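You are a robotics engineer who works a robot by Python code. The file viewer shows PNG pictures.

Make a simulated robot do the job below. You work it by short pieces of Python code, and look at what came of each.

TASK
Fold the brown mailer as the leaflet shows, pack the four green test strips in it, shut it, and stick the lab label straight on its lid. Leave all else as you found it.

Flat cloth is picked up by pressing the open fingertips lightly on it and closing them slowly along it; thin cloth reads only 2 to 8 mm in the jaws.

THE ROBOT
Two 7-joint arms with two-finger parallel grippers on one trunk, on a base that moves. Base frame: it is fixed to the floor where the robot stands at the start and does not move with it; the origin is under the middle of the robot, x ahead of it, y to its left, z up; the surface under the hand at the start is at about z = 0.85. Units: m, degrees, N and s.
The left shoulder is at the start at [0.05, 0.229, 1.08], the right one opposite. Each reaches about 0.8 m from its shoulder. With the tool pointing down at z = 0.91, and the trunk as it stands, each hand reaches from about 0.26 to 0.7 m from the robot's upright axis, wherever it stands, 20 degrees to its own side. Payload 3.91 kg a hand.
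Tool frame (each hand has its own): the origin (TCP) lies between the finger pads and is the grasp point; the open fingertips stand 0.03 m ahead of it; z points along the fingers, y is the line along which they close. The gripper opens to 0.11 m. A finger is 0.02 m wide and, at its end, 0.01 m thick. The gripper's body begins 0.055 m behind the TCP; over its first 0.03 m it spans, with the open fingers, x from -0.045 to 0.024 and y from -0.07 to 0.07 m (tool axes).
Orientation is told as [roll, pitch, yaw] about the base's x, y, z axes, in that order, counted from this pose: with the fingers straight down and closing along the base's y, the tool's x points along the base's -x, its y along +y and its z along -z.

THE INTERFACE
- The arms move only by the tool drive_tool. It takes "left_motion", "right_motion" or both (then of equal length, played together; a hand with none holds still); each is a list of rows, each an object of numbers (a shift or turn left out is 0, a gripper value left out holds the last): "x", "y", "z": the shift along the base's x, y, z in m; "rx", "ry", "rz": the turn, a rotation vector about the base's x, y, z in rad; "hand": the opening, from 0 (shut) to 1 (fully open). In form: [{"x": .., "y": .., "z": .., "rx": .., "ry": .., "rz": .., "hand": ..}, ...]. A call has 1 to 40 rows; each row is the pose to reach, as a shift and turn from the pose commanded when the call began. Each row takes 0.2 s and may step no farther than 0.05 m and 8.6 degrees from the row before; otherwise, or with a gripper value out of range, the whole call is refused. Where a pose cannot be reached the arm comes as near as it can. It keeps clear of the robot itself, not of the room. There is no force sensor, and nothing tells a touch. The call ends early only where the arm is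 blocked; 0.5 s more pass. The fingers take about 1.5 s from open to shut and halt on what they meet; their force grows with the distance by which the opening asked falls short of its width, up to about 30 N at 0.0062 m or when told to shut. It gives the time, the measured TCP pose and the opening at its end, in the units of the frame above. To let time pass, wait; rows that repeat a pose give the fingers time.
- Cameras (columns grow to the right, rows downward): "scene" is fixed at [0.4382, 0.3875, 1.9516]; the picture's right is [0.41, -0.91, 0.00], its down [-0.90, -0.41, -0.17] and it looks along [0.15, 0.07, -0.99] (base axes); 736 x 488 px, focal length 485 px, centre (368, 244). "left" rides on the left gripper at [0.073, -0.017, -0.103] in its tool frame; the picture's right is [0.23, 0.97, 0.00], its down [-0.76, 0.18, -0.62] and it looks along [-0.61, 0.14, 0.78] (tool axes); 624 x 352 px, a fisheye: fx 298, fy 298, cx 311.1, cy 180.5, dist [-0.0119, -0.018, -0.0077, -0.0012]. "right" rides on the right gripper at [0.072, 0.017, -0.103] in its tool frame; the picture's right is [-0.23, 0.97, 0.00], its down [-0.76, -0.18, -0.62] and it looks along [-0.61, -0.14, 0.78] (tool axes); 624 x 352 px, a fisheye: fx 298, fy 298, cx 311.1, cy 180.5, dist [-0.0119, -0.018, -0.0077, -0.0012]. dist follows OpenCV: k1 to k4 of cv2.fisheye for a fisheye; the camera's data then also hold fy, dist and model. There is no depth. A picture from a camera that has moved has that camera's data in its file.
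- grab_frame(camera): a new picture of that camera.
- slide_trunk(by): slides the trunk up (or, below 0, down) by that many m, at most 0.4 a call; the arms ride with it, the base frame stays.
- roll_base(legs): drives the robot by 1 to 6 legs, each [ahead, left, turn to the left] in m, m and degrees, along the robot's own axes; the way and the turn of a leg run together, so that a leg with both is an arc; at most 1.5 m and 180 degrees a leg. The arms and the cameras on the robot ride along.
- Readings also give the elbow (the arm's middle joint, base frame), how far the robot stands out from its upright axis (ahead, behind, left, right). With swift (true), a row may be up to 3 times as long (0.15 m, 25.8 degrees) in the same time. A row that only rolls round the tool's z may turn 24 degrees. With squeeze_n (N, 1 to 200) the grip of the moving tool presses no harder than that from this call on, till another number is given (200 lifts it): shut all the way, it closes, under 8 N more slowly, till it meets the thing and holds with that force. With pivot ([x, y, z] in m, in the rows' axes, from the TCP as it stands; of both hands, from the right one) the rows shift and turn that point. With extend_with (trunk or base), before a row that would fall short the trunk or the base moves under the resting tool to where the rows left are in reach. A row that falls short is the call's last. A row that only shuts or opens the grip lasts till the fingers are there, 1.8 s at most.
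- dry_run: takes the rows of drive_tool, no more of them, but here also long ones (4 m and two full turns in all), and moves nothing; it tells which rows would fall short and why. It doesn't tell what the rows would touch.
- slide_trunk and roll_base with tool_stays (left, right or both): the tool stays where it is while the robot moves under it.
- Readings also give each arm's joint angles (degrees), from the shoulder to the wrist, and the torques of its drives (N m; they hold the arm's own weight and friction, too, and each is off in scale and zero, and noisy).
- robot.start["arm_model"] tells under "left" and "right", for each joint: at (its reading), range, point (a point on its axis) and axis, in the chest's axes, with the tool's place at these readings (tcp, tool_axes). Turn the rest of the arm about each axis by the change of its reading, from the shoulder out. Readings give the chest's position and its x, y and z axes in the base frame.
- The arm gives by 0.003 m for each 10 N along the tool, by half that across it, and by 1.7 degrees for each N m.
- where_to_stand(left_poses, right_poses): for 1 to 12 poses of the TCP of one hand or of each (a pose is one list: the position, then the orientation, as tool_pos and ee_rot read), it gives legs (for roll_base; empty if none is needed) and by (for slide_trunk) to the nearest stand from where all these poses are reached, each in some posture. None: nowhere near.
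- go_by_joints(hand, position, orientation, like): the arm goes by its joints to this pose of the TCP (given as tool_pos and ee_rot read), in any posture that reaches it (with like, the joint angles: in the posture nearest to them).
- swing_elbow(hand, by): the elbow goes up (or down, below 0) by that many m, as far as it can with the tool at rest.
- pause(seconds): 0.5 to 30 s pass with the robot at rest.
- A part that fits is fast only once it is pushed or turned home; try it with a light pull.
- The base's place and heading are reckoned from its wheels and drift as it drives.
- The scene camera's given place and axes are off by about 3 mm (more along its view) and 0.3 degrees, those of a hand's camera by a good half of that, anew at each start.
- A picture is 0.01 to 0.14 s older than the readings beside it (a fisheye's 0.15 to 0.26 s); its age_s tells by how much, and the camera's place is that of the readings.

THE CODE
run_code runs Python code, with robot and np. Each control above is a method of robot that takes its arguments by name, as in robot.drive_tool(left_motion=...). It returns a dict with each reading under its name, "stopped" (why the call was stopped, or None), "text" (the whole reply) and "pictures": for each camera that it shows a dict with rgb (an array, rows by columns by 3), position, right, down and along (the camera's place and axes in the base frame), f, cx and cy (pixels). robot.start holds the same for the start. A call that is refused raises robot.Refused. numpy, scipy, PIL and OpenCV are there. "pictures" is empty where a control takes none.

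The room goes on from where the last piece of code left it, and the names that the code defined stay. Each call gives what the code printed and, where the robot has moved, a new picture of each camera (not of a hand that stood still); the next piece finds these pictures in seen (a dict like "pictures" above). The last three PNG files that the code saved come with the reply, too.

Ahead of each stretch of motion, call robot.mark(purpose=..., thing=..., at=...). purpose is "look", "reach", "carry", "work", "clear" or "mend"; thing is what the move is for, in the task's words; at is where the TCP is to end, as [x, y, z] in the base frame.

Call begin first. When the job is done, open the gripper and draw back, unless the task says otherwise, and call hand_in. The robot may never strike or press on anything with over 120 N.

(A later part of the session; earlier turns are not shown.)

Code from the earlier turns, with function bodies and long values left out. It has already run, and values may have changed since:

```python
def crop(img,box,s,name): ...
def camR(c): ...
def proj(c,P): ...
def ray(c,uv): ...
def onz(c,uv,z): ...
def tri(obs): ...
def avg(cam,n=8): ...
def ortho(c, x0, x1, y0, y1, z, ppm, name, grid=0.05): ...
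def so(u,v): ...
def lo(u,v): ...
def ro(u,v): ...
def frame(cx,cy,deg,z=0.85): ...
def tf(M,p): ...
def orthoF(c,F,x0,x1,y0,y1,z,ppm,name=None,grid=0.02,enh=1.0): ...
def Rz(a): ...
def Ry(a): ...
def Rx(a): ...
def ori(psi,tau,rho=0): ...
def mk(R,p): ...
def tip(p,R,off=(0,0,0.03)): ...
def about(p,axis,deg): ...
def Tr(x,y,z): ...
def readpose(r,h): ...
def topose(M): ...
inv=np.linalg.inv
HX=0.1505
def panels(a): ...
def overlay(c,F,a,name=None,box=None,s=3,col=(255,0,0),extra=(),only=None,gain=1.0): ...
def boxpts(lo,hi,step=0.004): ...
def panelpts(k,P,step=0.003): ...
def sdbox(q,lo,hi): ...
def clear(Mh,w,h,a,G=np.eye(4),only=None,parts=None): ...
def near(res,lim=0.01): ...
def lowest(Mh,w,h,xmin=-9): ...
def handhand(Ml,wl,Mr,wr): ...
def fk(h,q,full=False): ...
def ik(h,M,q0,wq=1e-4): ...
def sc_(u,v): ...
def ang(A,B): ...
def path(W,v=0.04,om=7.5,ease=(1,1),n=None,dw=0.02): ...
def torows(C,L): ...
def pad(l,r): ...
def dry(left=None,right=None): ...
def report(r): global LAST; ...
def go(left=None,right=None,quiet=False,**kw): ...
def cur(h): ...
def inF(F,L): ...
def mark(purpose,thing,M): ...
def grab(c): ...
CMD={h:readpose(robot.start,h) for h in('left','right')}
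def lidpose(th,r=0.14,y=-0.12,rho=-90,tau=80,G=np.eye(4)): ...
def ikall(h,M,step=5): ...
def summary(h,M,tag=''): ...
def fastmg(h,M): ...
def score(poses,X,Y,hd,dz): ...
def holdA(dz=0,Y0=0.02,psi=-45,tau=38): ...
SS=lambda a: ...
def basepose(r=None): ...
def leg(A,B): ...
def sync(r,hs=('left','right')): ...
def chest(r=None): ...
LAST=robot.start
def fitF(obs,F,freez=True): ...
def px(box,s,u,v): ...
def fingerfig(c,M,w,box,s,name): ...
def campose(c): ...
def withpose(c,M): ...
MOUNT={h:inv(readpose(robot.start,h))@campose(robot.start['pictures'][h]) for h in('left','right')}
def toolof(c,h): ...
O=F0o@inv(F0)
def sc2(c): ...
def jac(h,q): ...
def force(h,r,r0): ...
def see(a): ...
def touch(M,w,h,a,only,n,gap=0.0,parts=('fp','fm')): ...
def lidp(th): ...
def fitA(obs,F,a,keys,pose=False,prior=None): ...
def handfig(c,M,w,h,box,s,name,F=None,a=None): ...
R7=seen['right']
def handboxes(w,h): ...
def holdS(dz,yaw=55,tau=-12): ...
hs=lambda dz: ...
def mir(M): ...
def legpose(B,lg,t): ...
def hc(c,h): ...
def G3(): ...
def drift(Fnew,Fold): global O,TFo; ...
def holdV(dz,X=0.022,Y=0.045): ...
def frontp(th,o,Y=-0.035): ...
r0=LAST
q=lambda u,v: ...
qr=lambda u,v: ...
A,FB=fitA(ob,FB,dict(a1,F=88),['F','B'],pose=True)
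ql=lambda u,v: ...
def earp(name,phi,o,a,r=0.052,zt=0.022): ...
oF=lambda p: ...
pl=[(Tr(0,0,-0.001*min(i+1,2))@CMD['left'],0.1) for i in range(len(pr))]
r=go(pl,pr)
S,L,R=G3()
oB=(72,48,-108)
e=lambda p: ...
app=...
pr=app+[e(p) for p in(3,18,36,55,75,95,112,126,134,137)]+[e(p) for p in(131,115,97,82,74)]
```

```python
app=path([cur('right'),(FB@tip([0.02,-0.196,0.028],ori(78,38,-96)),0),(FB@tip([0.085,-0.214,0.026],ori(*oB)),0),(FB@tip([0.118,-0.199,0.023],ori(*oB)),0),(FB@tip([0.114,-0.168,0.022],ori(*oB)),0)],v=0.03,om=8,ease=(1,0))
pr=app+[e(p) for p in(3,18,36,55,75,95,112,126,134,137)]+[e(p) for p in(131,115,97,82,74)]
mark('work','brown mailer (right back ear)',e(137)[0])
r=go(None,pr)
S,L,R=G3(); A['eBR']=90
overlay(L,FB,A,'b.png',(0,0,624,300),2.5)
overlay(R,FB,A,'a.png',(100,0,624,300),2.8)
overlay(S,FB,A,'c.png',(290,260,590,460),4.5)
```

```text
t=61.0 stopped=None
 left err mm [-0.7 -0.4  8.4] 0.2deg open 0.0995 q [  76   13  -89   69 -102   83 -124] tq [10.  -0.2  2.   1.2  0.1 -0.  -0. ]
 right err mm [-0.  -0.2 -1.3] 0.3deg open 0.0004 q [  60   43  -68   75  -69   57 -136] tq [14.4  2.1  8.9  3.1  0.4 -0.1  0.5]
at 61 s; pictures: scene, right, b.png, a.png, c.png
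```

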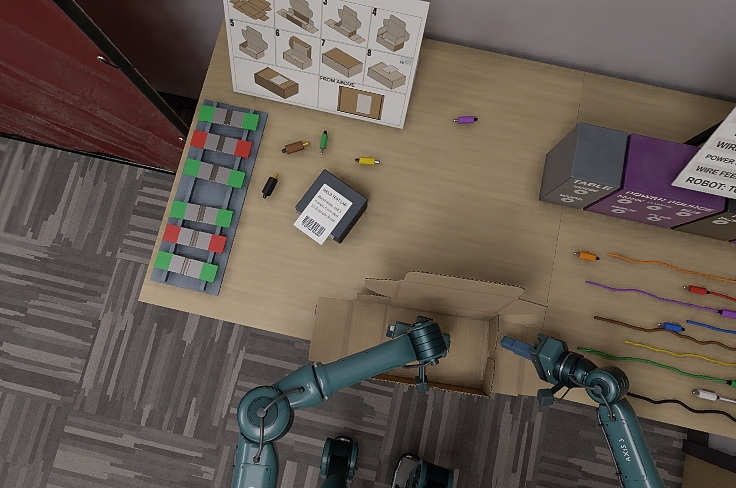

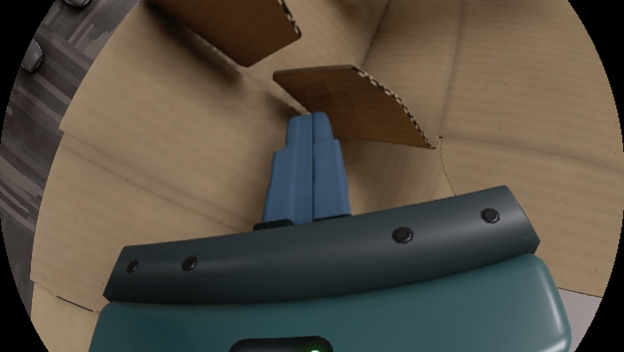

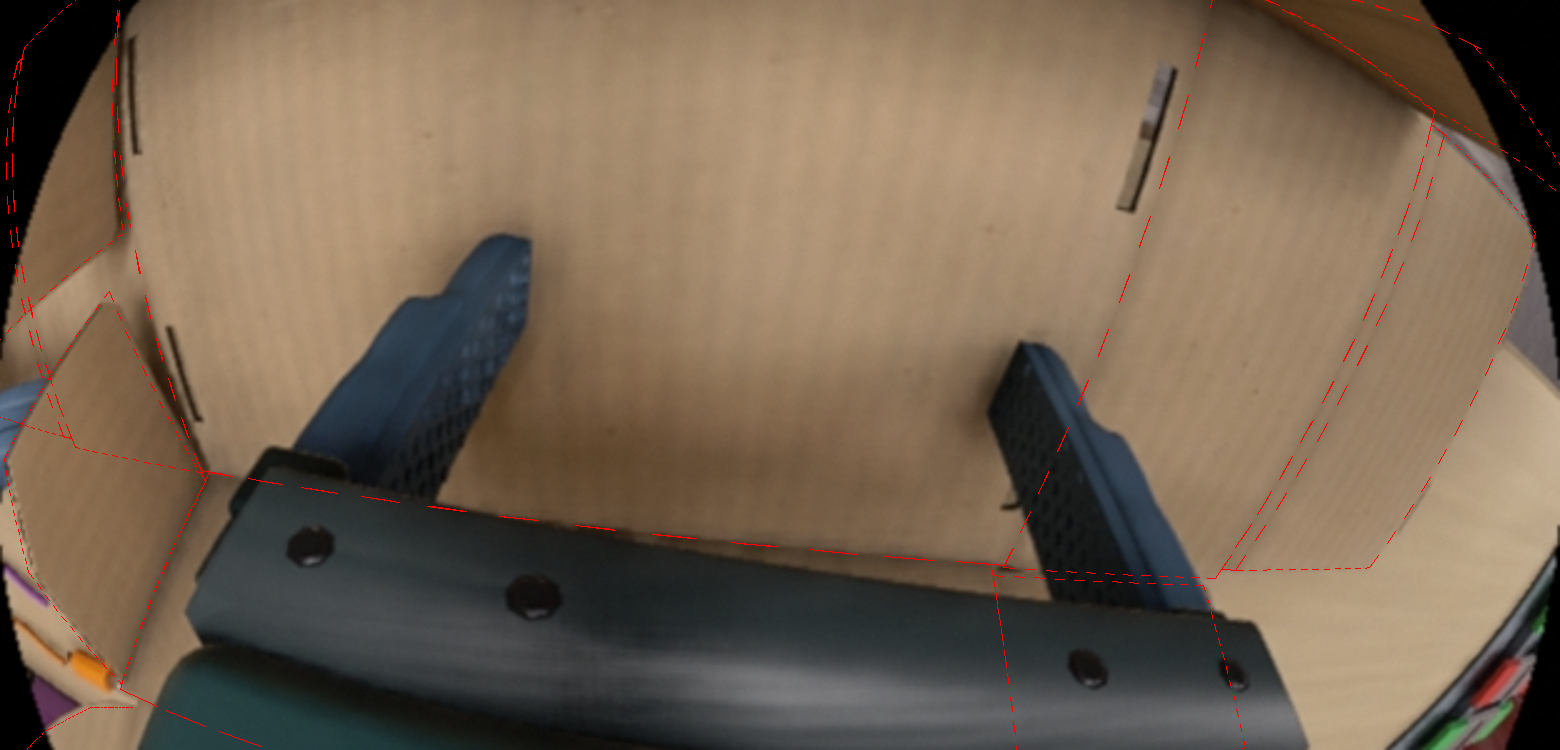

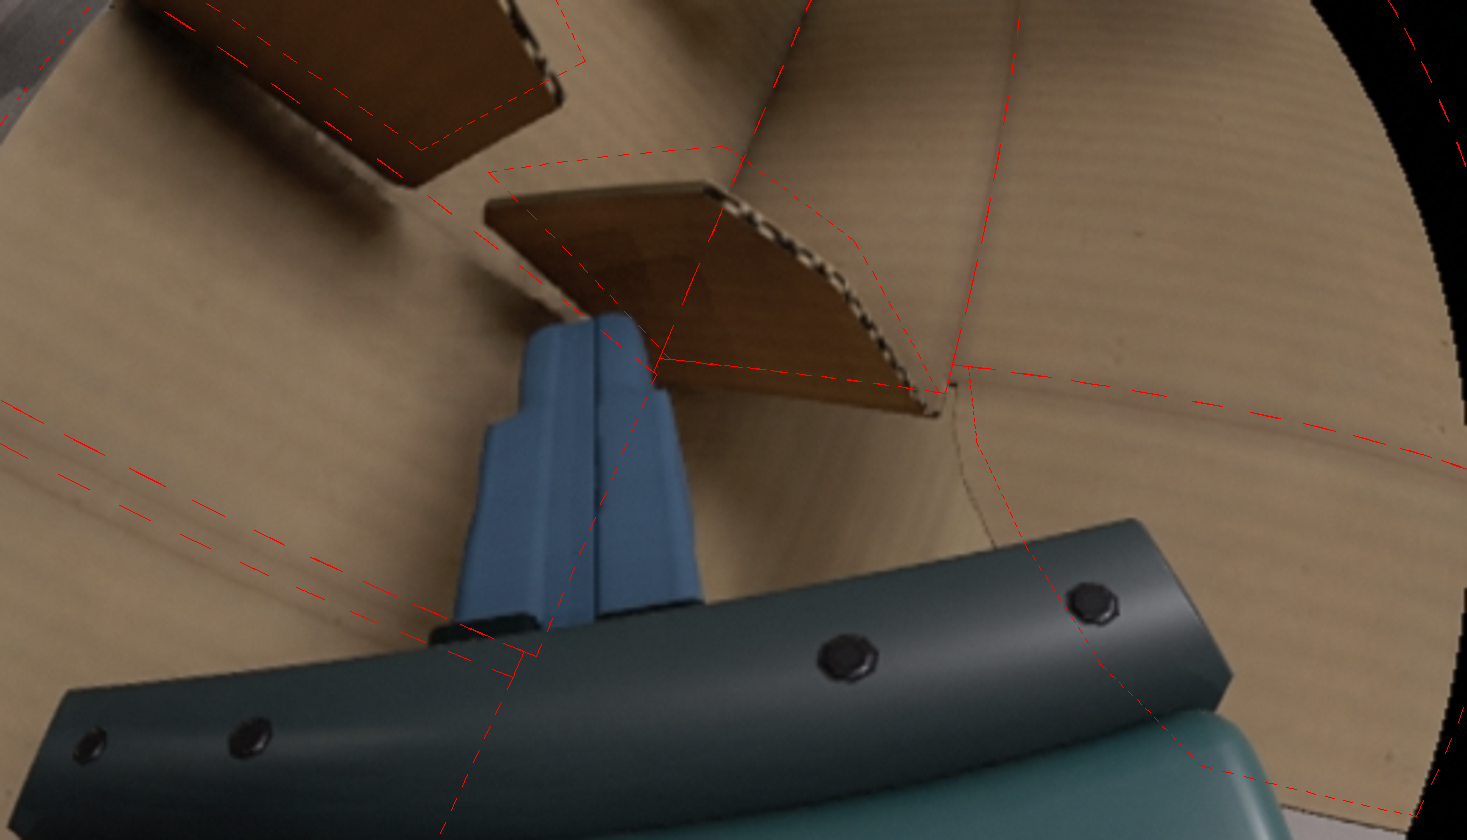

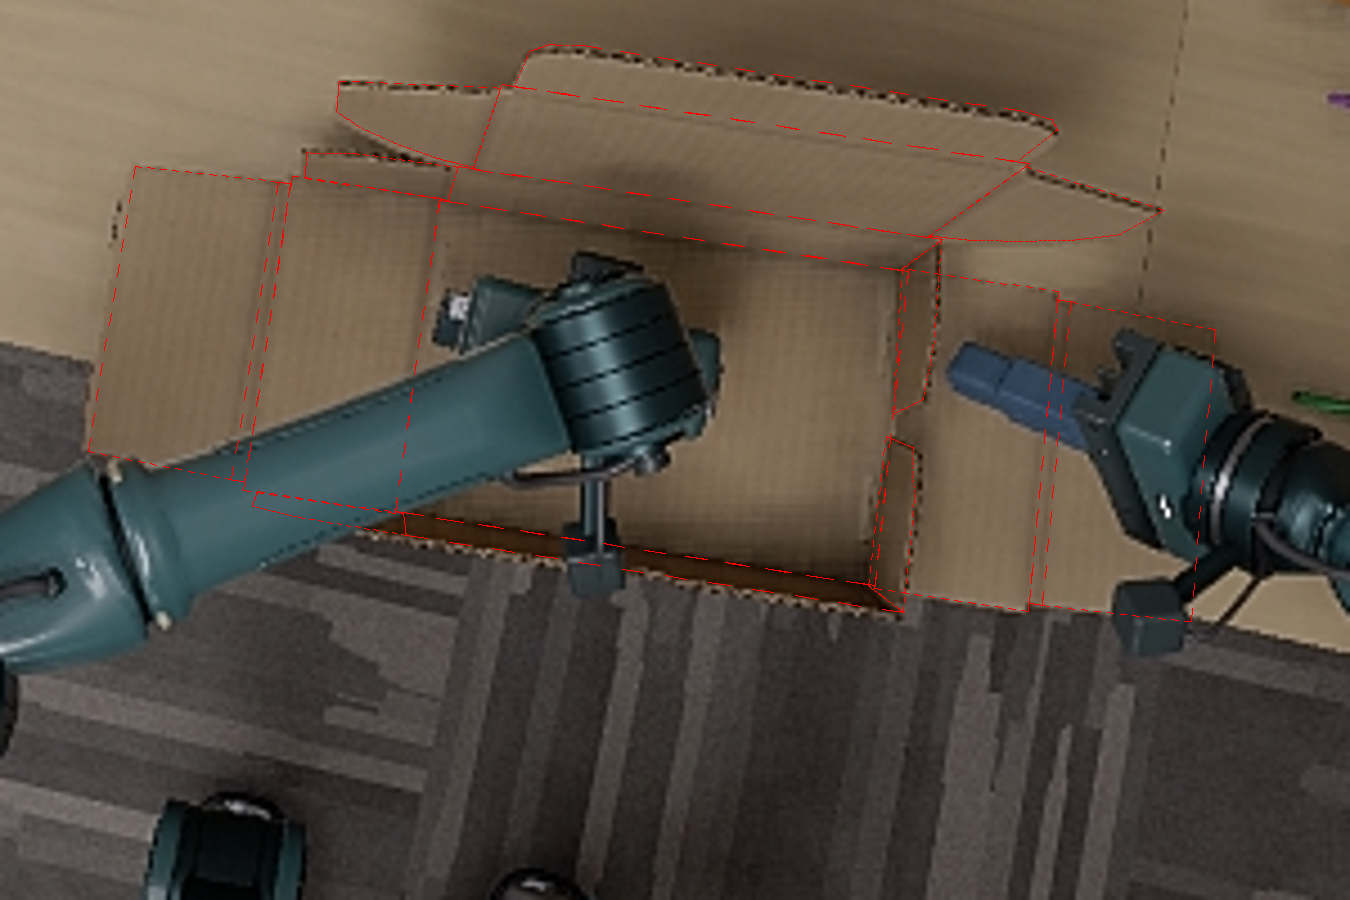

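```python
qr=lambda u,v:px((100,0),2.8,u,v)
ob=[(R,'back',(HX,-0.114),qr(935,412)),(R,'lid',(HX+0.001,-0.107),qr(955,383)),(R,'eBR',(0.08,-0.186),qr(487,212)),(R,'eBR',(0.133,-0.186),qr(712,186)),(R,'eFR',(-0.08,-0.186),qr(410,185)),(R,'eFR',(-0.133,-0.186),qr(560,98)),(R,'outR',(-0.0775,-0.193),(59,129)),(R,'inR',(-0.0705,-0.2715),(30,281)),(R,'base',(0.0775,-0.116),qr(660,385))]
Ar,FBr=fitA(ob,FB,A,['eBR','eFR','B'],pose=True)
overlay(R,FBr,Ar,'a.png',(0,0,624,352),2.5)
# where the left hand is in the right camera and back
handfig(L,R['tool'],0,'right',(0,100,100,260),6,'b.png')
```

```text
{'eBR': 87.5, 'eFR': 87.4, 'B': 80.1} [ 1.0133 -4.1498  0.3499] res [3.1 0.3 3.9 0.4 0.3 4.9 1.9 0.4 0.9]
at 61 s; pictures: a.png, b.png
```

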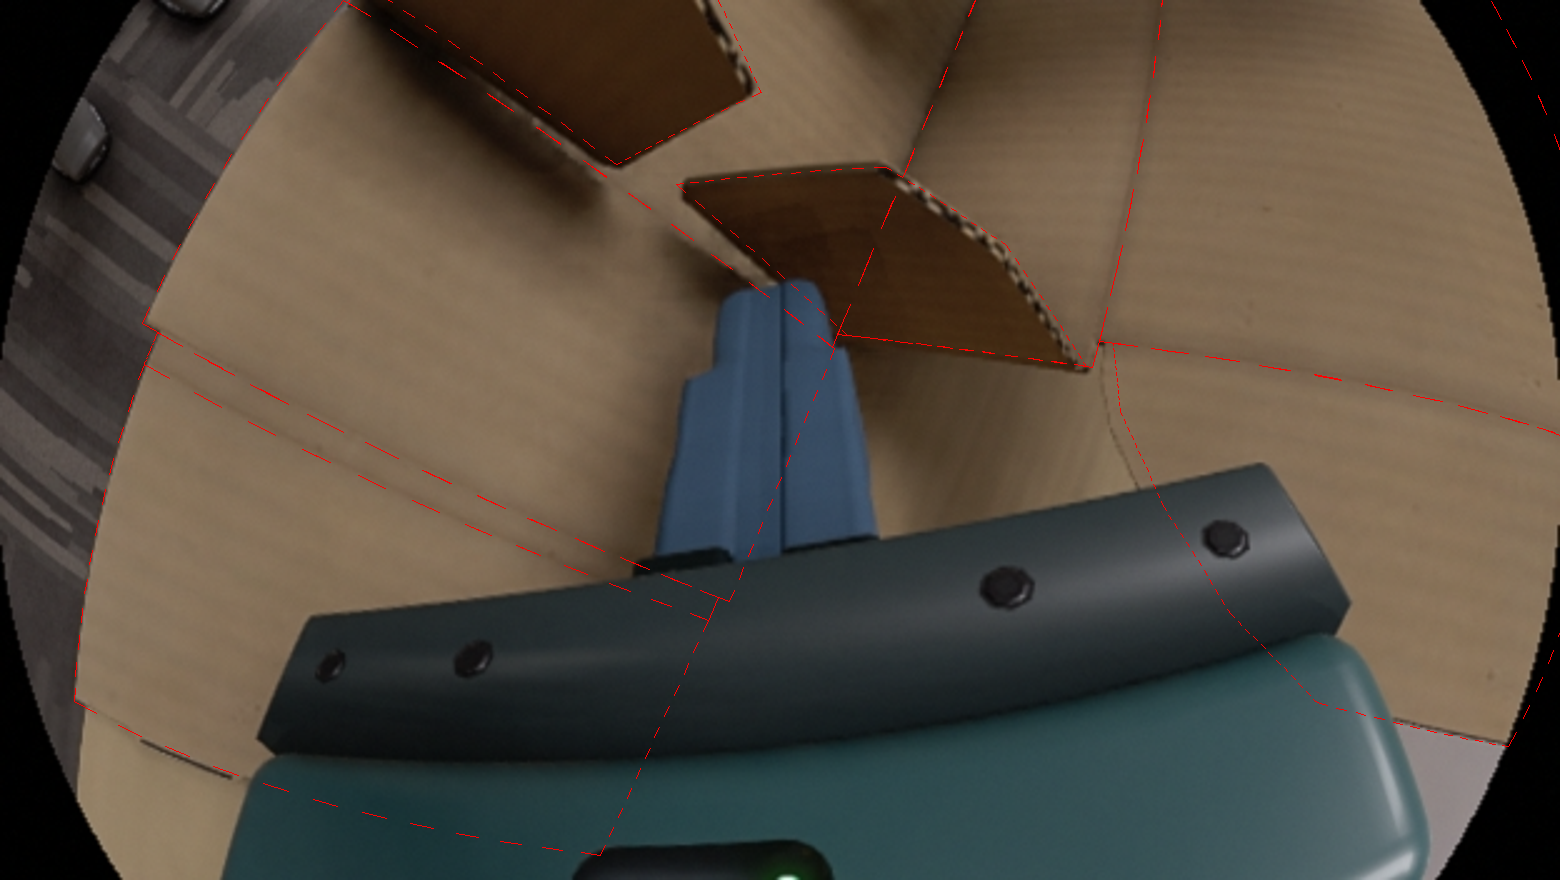

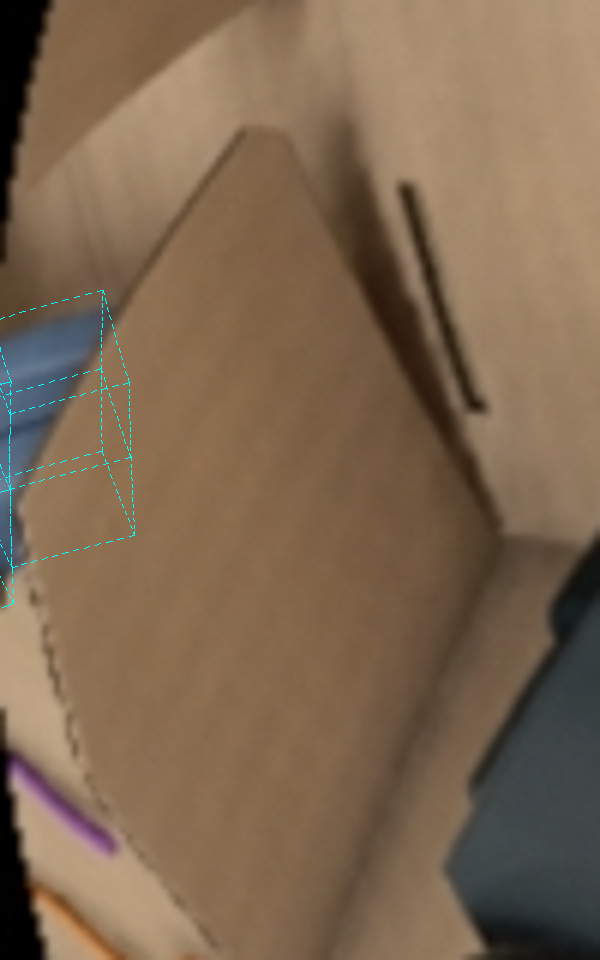

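```python
A.update(eBR=88,eFR=88,B=80)
DR=inv(FB)@Tr(0,0,0)@FB@Tr(0.001,-0.004,0)   # right hand's offset in the box frame
FBr=FB@DR
def mo(o,h): return ori(*o) if h=='right' else mir(mk(ori(*o),[0,0,0]))[:3,:3]
hR=lambda dz:FBr@tip([0.02,-0.04,0.002+dz],ori(0,0))
pr=path([cur('right'),(FBr@tip([0.028,-0.15,0.085],ori(72,30,-90)),0.02),(FBr@tip([0.02,-0.095,0.10],ori(72,12,-79)),0.05),(hR(0.085),0.085),(hR(0.02),0.09)],v=0.03,om=8,ease=(1,0))+[(hR(d),0.09) for d in(0.005,-0.003,-0.0075)]
el=lambda p:(FB@earp('eFL',p,oF(p),A),0)
c0=inv(FB)@CMD['left']
pl=path([cur('left'),(FB@Tr(0,0.005,0.025)@c0,0.09),(FB@tip([-0.015,0.15,0.03],mo((80,10,-80),'left')),0.04),(FB@tip([-0.065,0.213,0.026],mo((72,22,-72),'left')),0.0),(FB@tip([-0.102,0.2,0.023],mo(oF(0),'left')),0),el(-12)],n=len(pr))
print(len(pr),dry(pl,pr))
for (Ml,wl),(Mr,wr) in zip(pl,pr): print(near(clear(inv(FB)@Ml,wl,'left',A),0.01),near(clear(inv(FBr)@Mr,wr,'right',A),0.01),handhand(Ml,wl,Mr,wr))
```

```text
14 every row is in reach
{'fp/base': 4.7, 'fm/base': 4.7} {} (0.1176, 'km/fp')
{} {} (0.134, 'km/fp')
{} {} (0.158, 'body/fp')
{} {} (0.1811, 'body/fp')
{} {} (0.1875, 'body/fp')
{} {} (0.1829, 'body/fp')
{} {} (0.1732, 'body/rp')
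{} {} (0.162, 'body/rp')
{} {} (0.1598, 'body/kp')
{} {} (0.1802, 'body/body')
{} {} (0.1892, 'body/body')
{} {'fp/base': 5.0, 'fm/base': 5.0} (0.1798, 'body/cam')
{} {'fp/base': -3.0, 'fm/base': -3.0} (0.1592, 'body/cam')
{} {'fm/base': -5.0, 'fp/base': -5.0} (0.1483, 'body/cam')
at 61 s; pictures: scene
```

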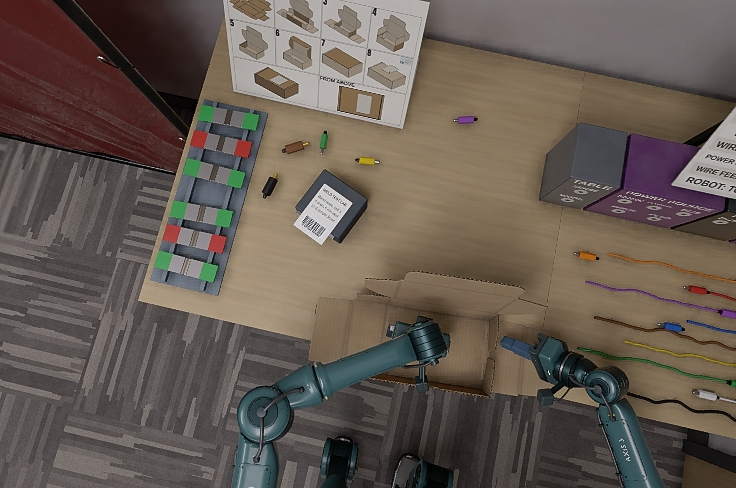

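```python
mark('reach','brown mailer (left front ear)',pl[-1][0])
r1=LAST
r=go(pl,pr)
S,L,R=G3()
overlay(L,FB,A,'b.png',(0,0,624,300),2.5)
overlay(R,FBr,A,'a.png',(0,0,624,300),2.5)
overlay(S,FB,A,'c.png',(290,260,590,460),4.5)
```

```text
t=65.0 stopped=None
 left err mm [-1.   1.8 -0.3] 0.2deg open 0.0001 q [  63   60  -81  121 -106   60 -115] tq [10.2  2.   5.8  2.5  0.1 -0.4  0. ]
 right err mm [ 0.9 -1.4  7. ] 0.1deg open 0.0903 q [  78   12  -92   64  -99   81 -132] tq [10.8 -2.7  3.9  0.3 -0.2 -0.4  0.4]
at 65 s; pictures: scene, right, left, b.png, a.png, c.png
```

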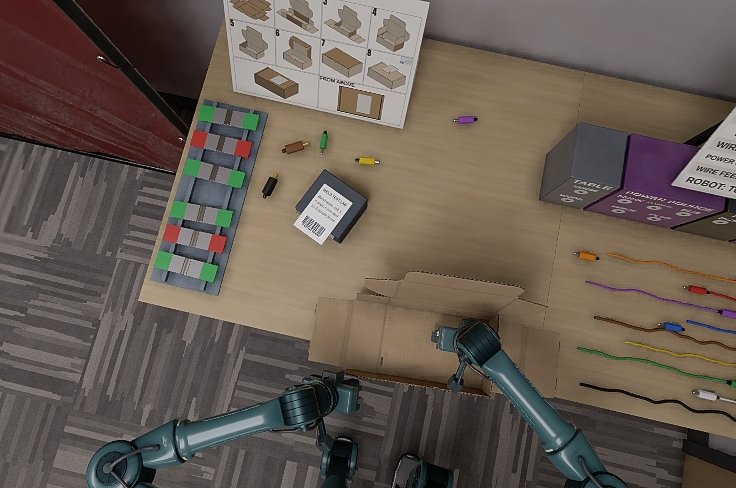

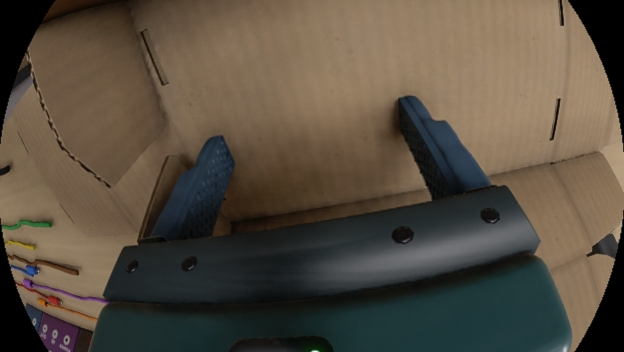

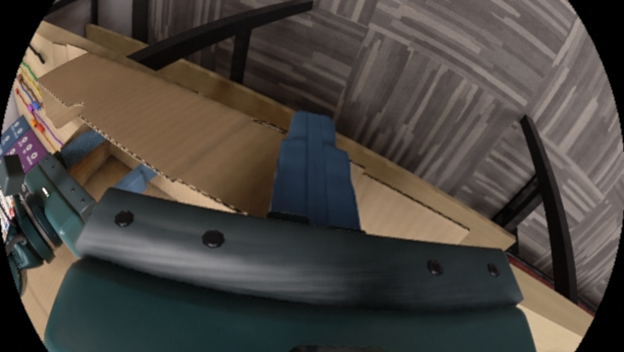

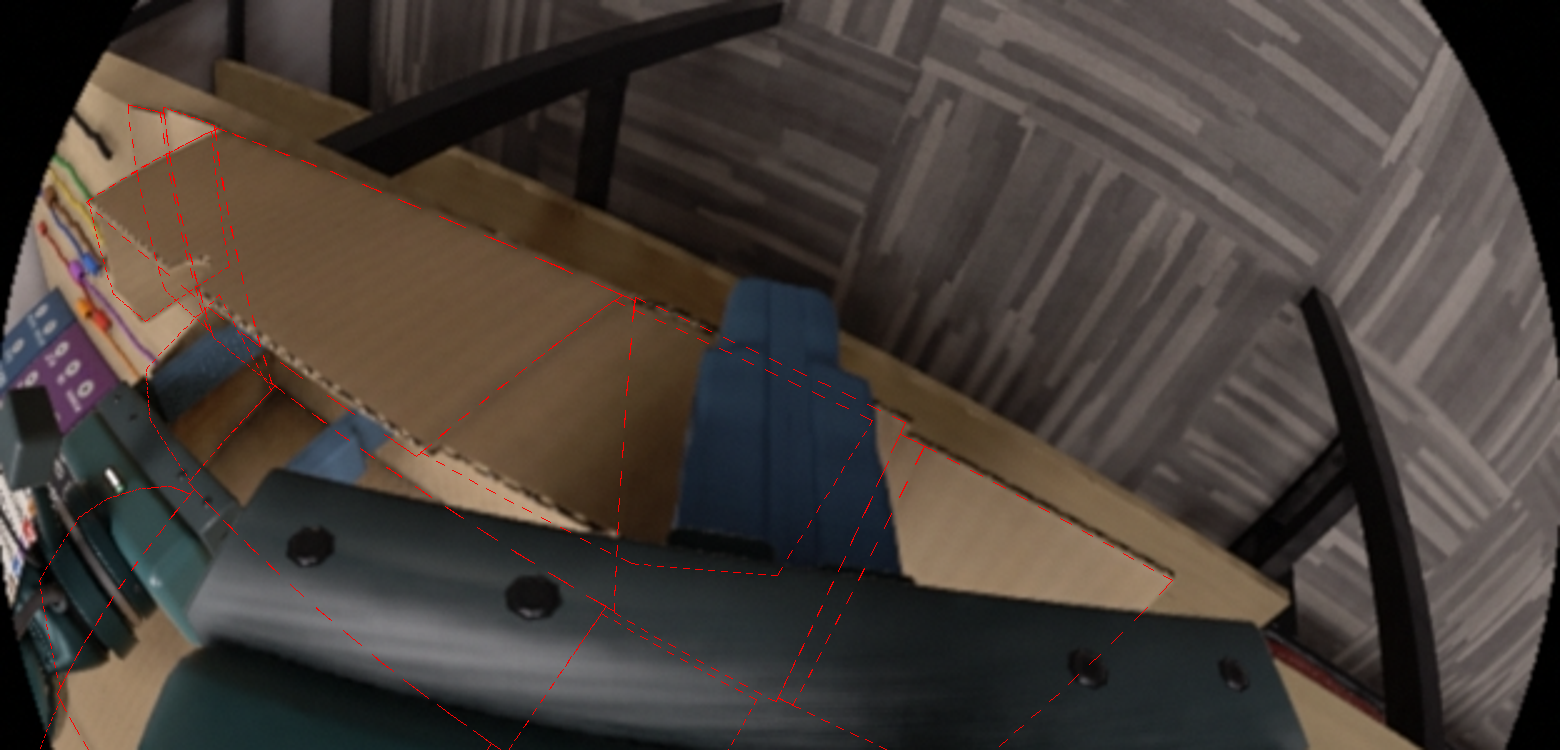

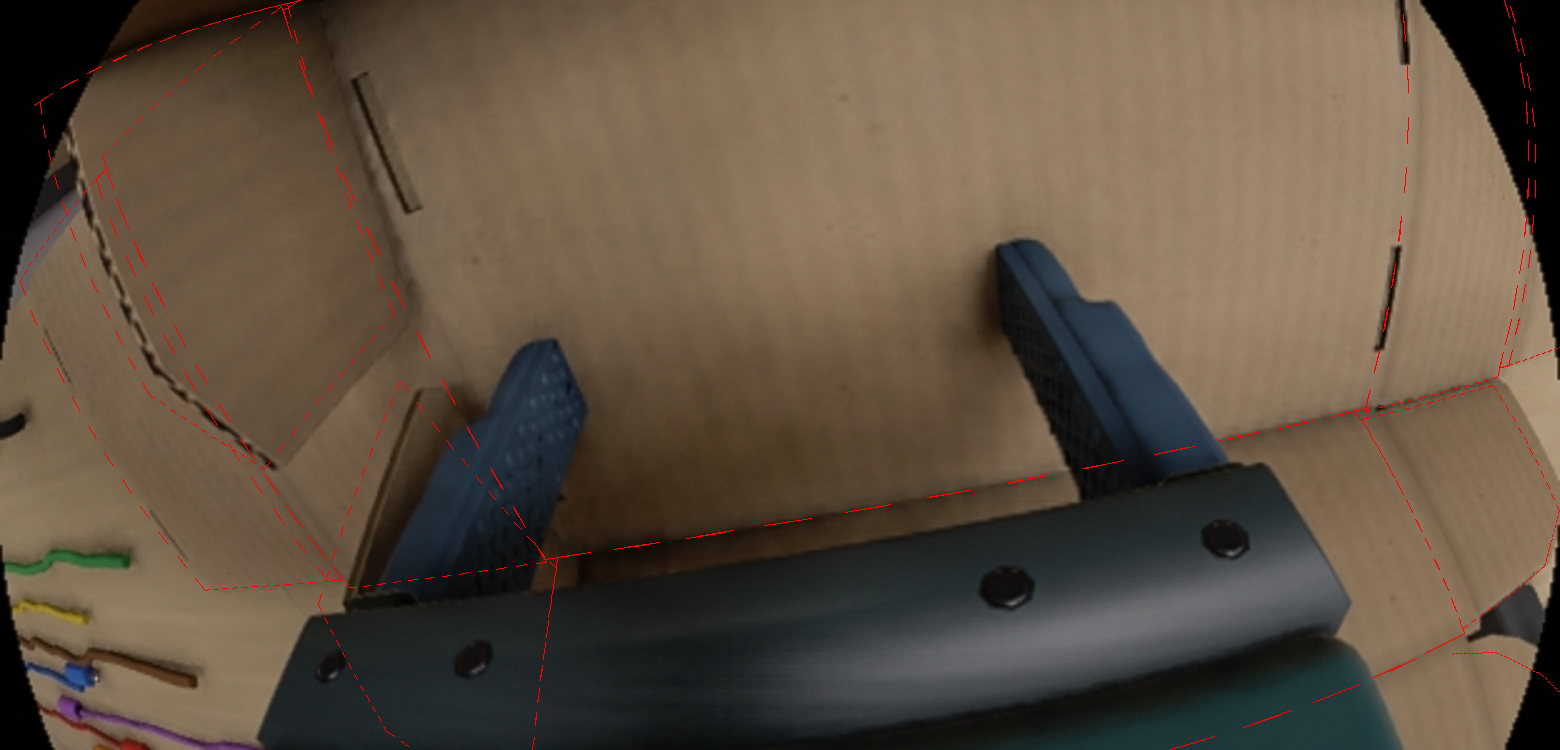

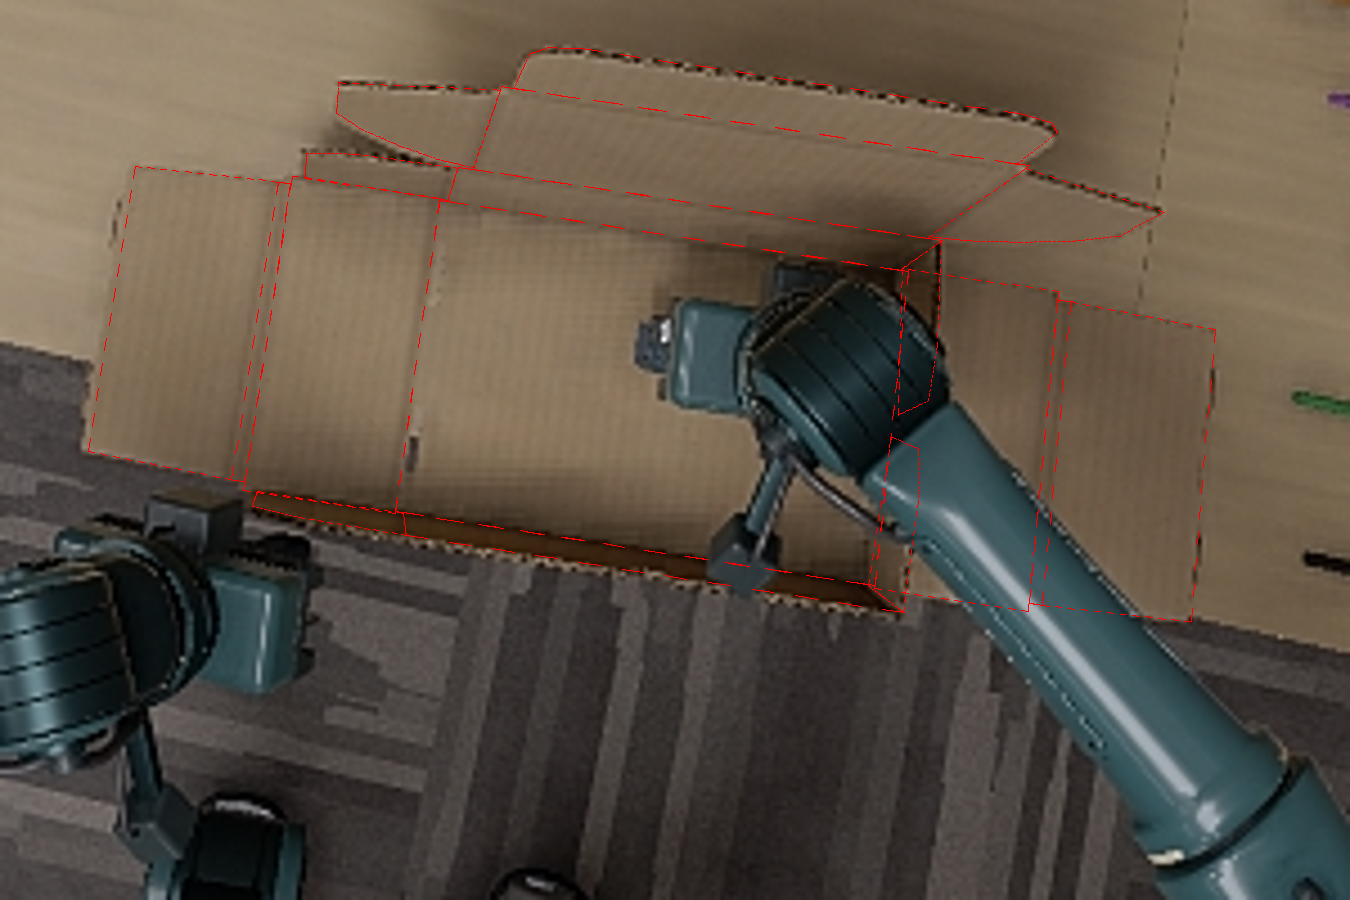

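```python
FBr=FB.copy()
eb=lambda p:(FB@earp('eBL',p,oB,A,zt=0.026),0)
p1=[el(p) for p in(-4,8,22,38,56,75,95,112,126,135,138)]+[el(p) for p in(132,115,97,80)]
T_=lambda p,o:(FB@tip(p,mo(o,'left')),0)
app=path([p1[-1],T_([0.02,0.198,0.028],(78,38,-96)),T_([0.085,0.215,0.026],oB),T_([0.118,0.2,0.023],oB),T_([0.114,0.168,0.022],oB)],v=0.03,om=8,ease=(0,0))
p2=app+[eb(p) for p in(3,18,36,55,75,95,112,126,135,138)]+[eb(p) for p in(132,115,97,82,74)]
print(len(p1),len(p2),dry(p1+p2))
print([near(clear(inv(FB)@M,0,'left',dict(A,eFL=88)),0.01) for M,w in app])
print(min(handhand(M,0,CMD['right'],0.09) for M,w in p1+p2), max(max(tf(inv(FB)@M,boxpts(*b,0.01))[:,0].max() for b in handboxes(0,'left').values()) for M,w in p2))
print(tf(inv(FB)@O,np.array([[0.5817,0.5234,0.85],[0.5512,0.5496,0.9287]])))
```

```text
15 23 every row is in reach
[{}, {}, {}, {}, {}, {}, {}, {'rp/eBL': 9.7}]
(0.0567, 'fm/rp') 0.1482707491186051
[[ 0.1966  0.2465 -0.    ]
 [ 0.1744  0.28    0.0787]]
at 65 s; pictures: scene
```

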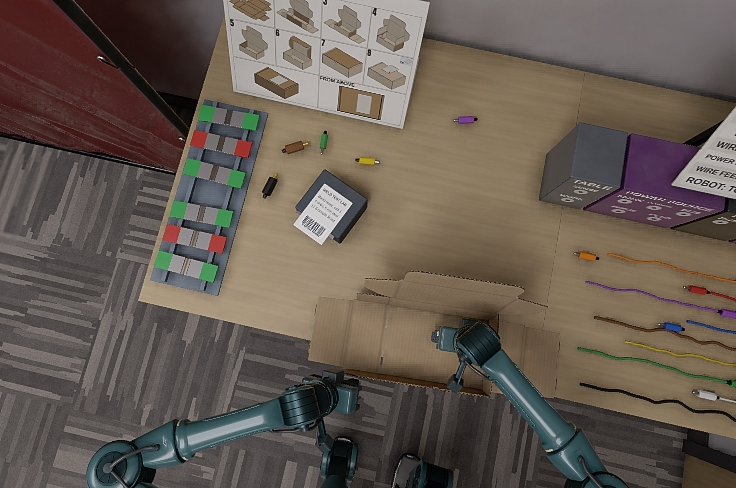

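```python
mark('work','brown mailer (left front ear)',el(138)[0])
r=go(p1,quiet=True)
if not r['stopped']:
    mark('work','brown mailer (left back ear)',eb(138)[0])
    r=go(p2)
S,L,R=G3(); A.update(eFL=90,eBL=90)
overlay(L,FB,A,'b.png',(0,0,624,352),2.5)
overlay(R,FB,A,'a.png',(300,0,624,300),3.5)
overlay(S,FB,A,'c.png',(290,260,590,460),4.5)
```

```text
t=73.3 stopped=None
 left err mm [-2.   0.6 -0.2] 0.4deg open 0.0001 q [  59   51  -73   91  -78   43 -116] tq [13.   2.6  6.6  2.6  0.3 -0.3  0. ]
 right err mm [ 1.3 -0.9  7. ] 0.2deg open 0.0902 q [  78   12  -92   64  -99   82 -132] tq [10.3 -2.4  3.6  0.5 -0.1 -0.2  0.2]
at 73 s; pictures: scene, left, b.png, a.png, c.png
```

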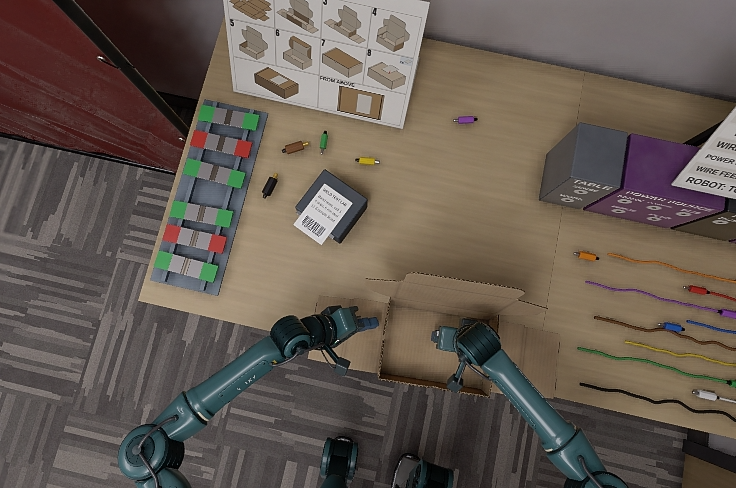

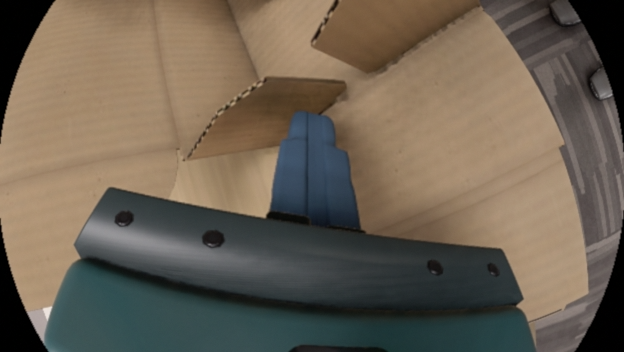

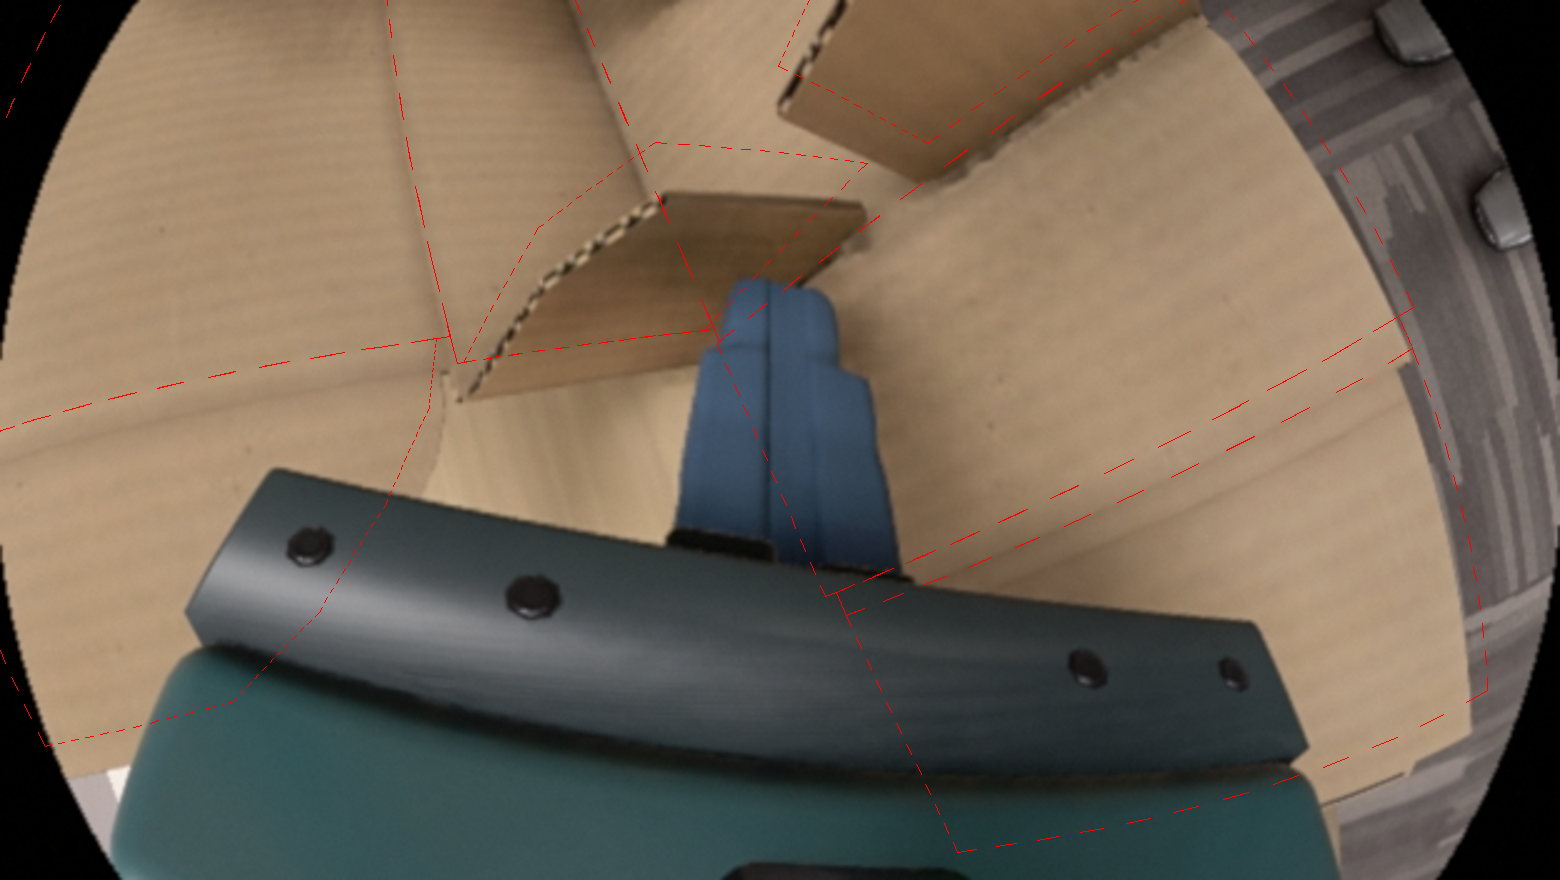

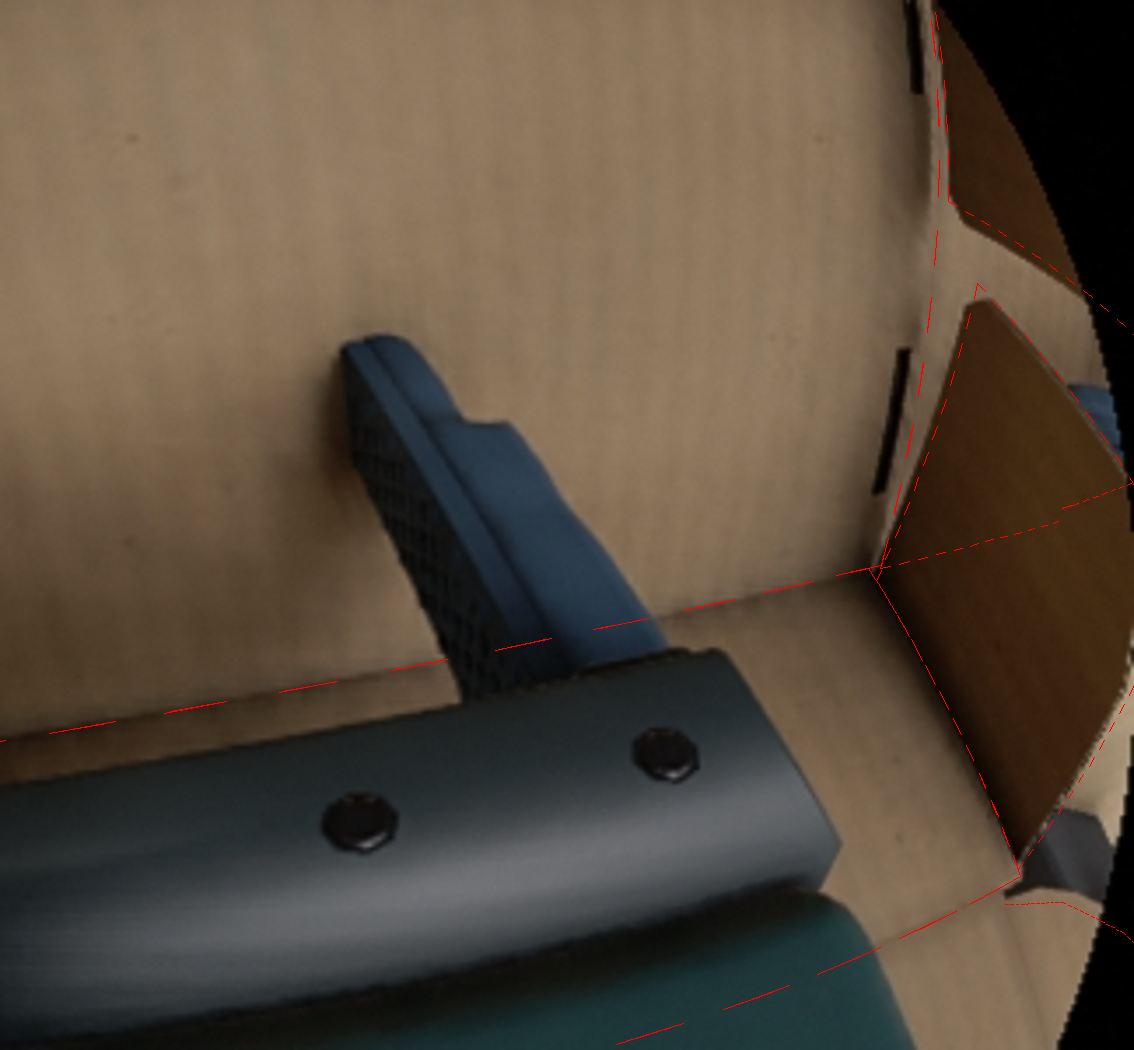

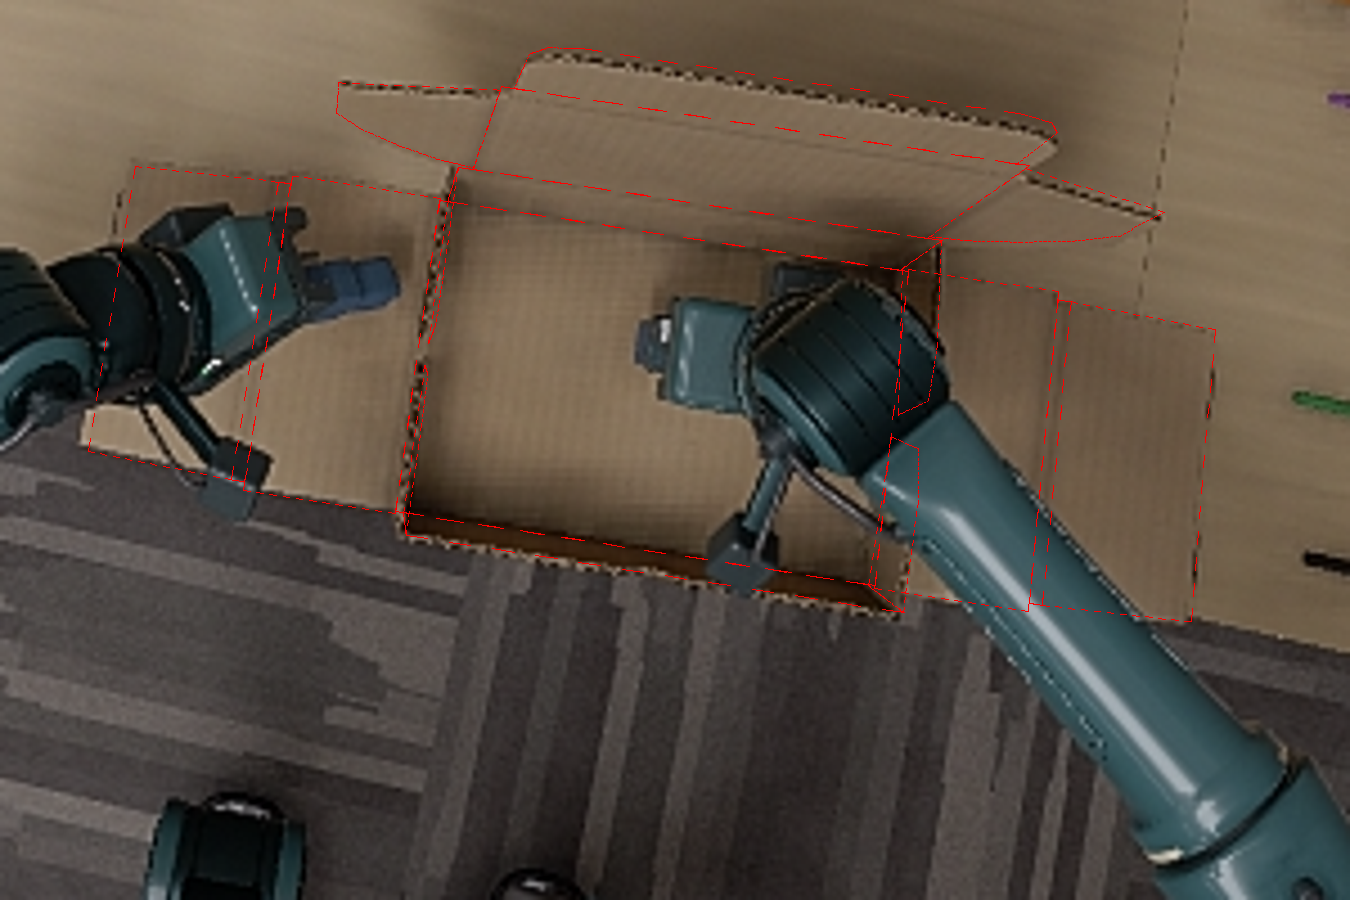

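```python
fingerfig(L,L['tool'],0.0,(250,90,390,240),6,'a.png')
fingerfig(hc(R7,'right'),toolof(R7,'right'),0.0,(240,90,380,240),6,'b.png')
fingerfig(R,R['tool'],0.0902,(130,70,510,250),4,'c.png')
for c,h in((L,'left'),(R,'right')):
    print(h,(inv(readpose(LAST,h))@c['tool'])[:3,3]*1000,ang(readpose(LAST,h),c['tool']))
    E=chest()@fk(h,LAST[h+'_joint angles']); print((inv(readpose(LAST,h))@E)[:3,3]*1000,ang(readpose(LAST,h),E))
print(MOUNT)
print(LAST['chest position'],LAST['chest axes'],LAST['robot x, y, heading'])
```

```text
left [ 0.9175 -1.0863 -0.2351] 0.16937534476049543
[0.5725 1.01   0.8116] 0.1314617148266668
right [ 0.0153  0.0726 -1.6019] 0.1584255035566746
[ 1.042  -0.6881  0.6557] 0.10291502071883668
{'left': array([[ 0.2293, -0.761 , -0.6069,  0.0717],
       [ 0.9733,  0.1792,  0.143 , -0.0175],
       [-0.0001, -0.6235,  0.7818, -0.1045],
       [ 0.    ,  0.    ,  0.    ,  1.    ]]), 'right': array([[-0.2267, -0.7618, -0.6068,  0.072 ],
       [ 0.9739, -0.1773, -0.1414,  0.0172],
       [ 0.0002, -0.623 ,  0.7822, -0.1003],
       [ 0.    ,  0.    ,  0.    ,  1.    ]])}
[-0.058, 0.1375, 1.1811] [[0.9828, 0.1845, 0.0013], [-0.1845, 0.9828, -0.0001], [-0.0013, -0.0002, 1.0]] [-0.0535, 0.1391, 10.7]
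at 73 s; pictures: a.png, b.png, c.png
```

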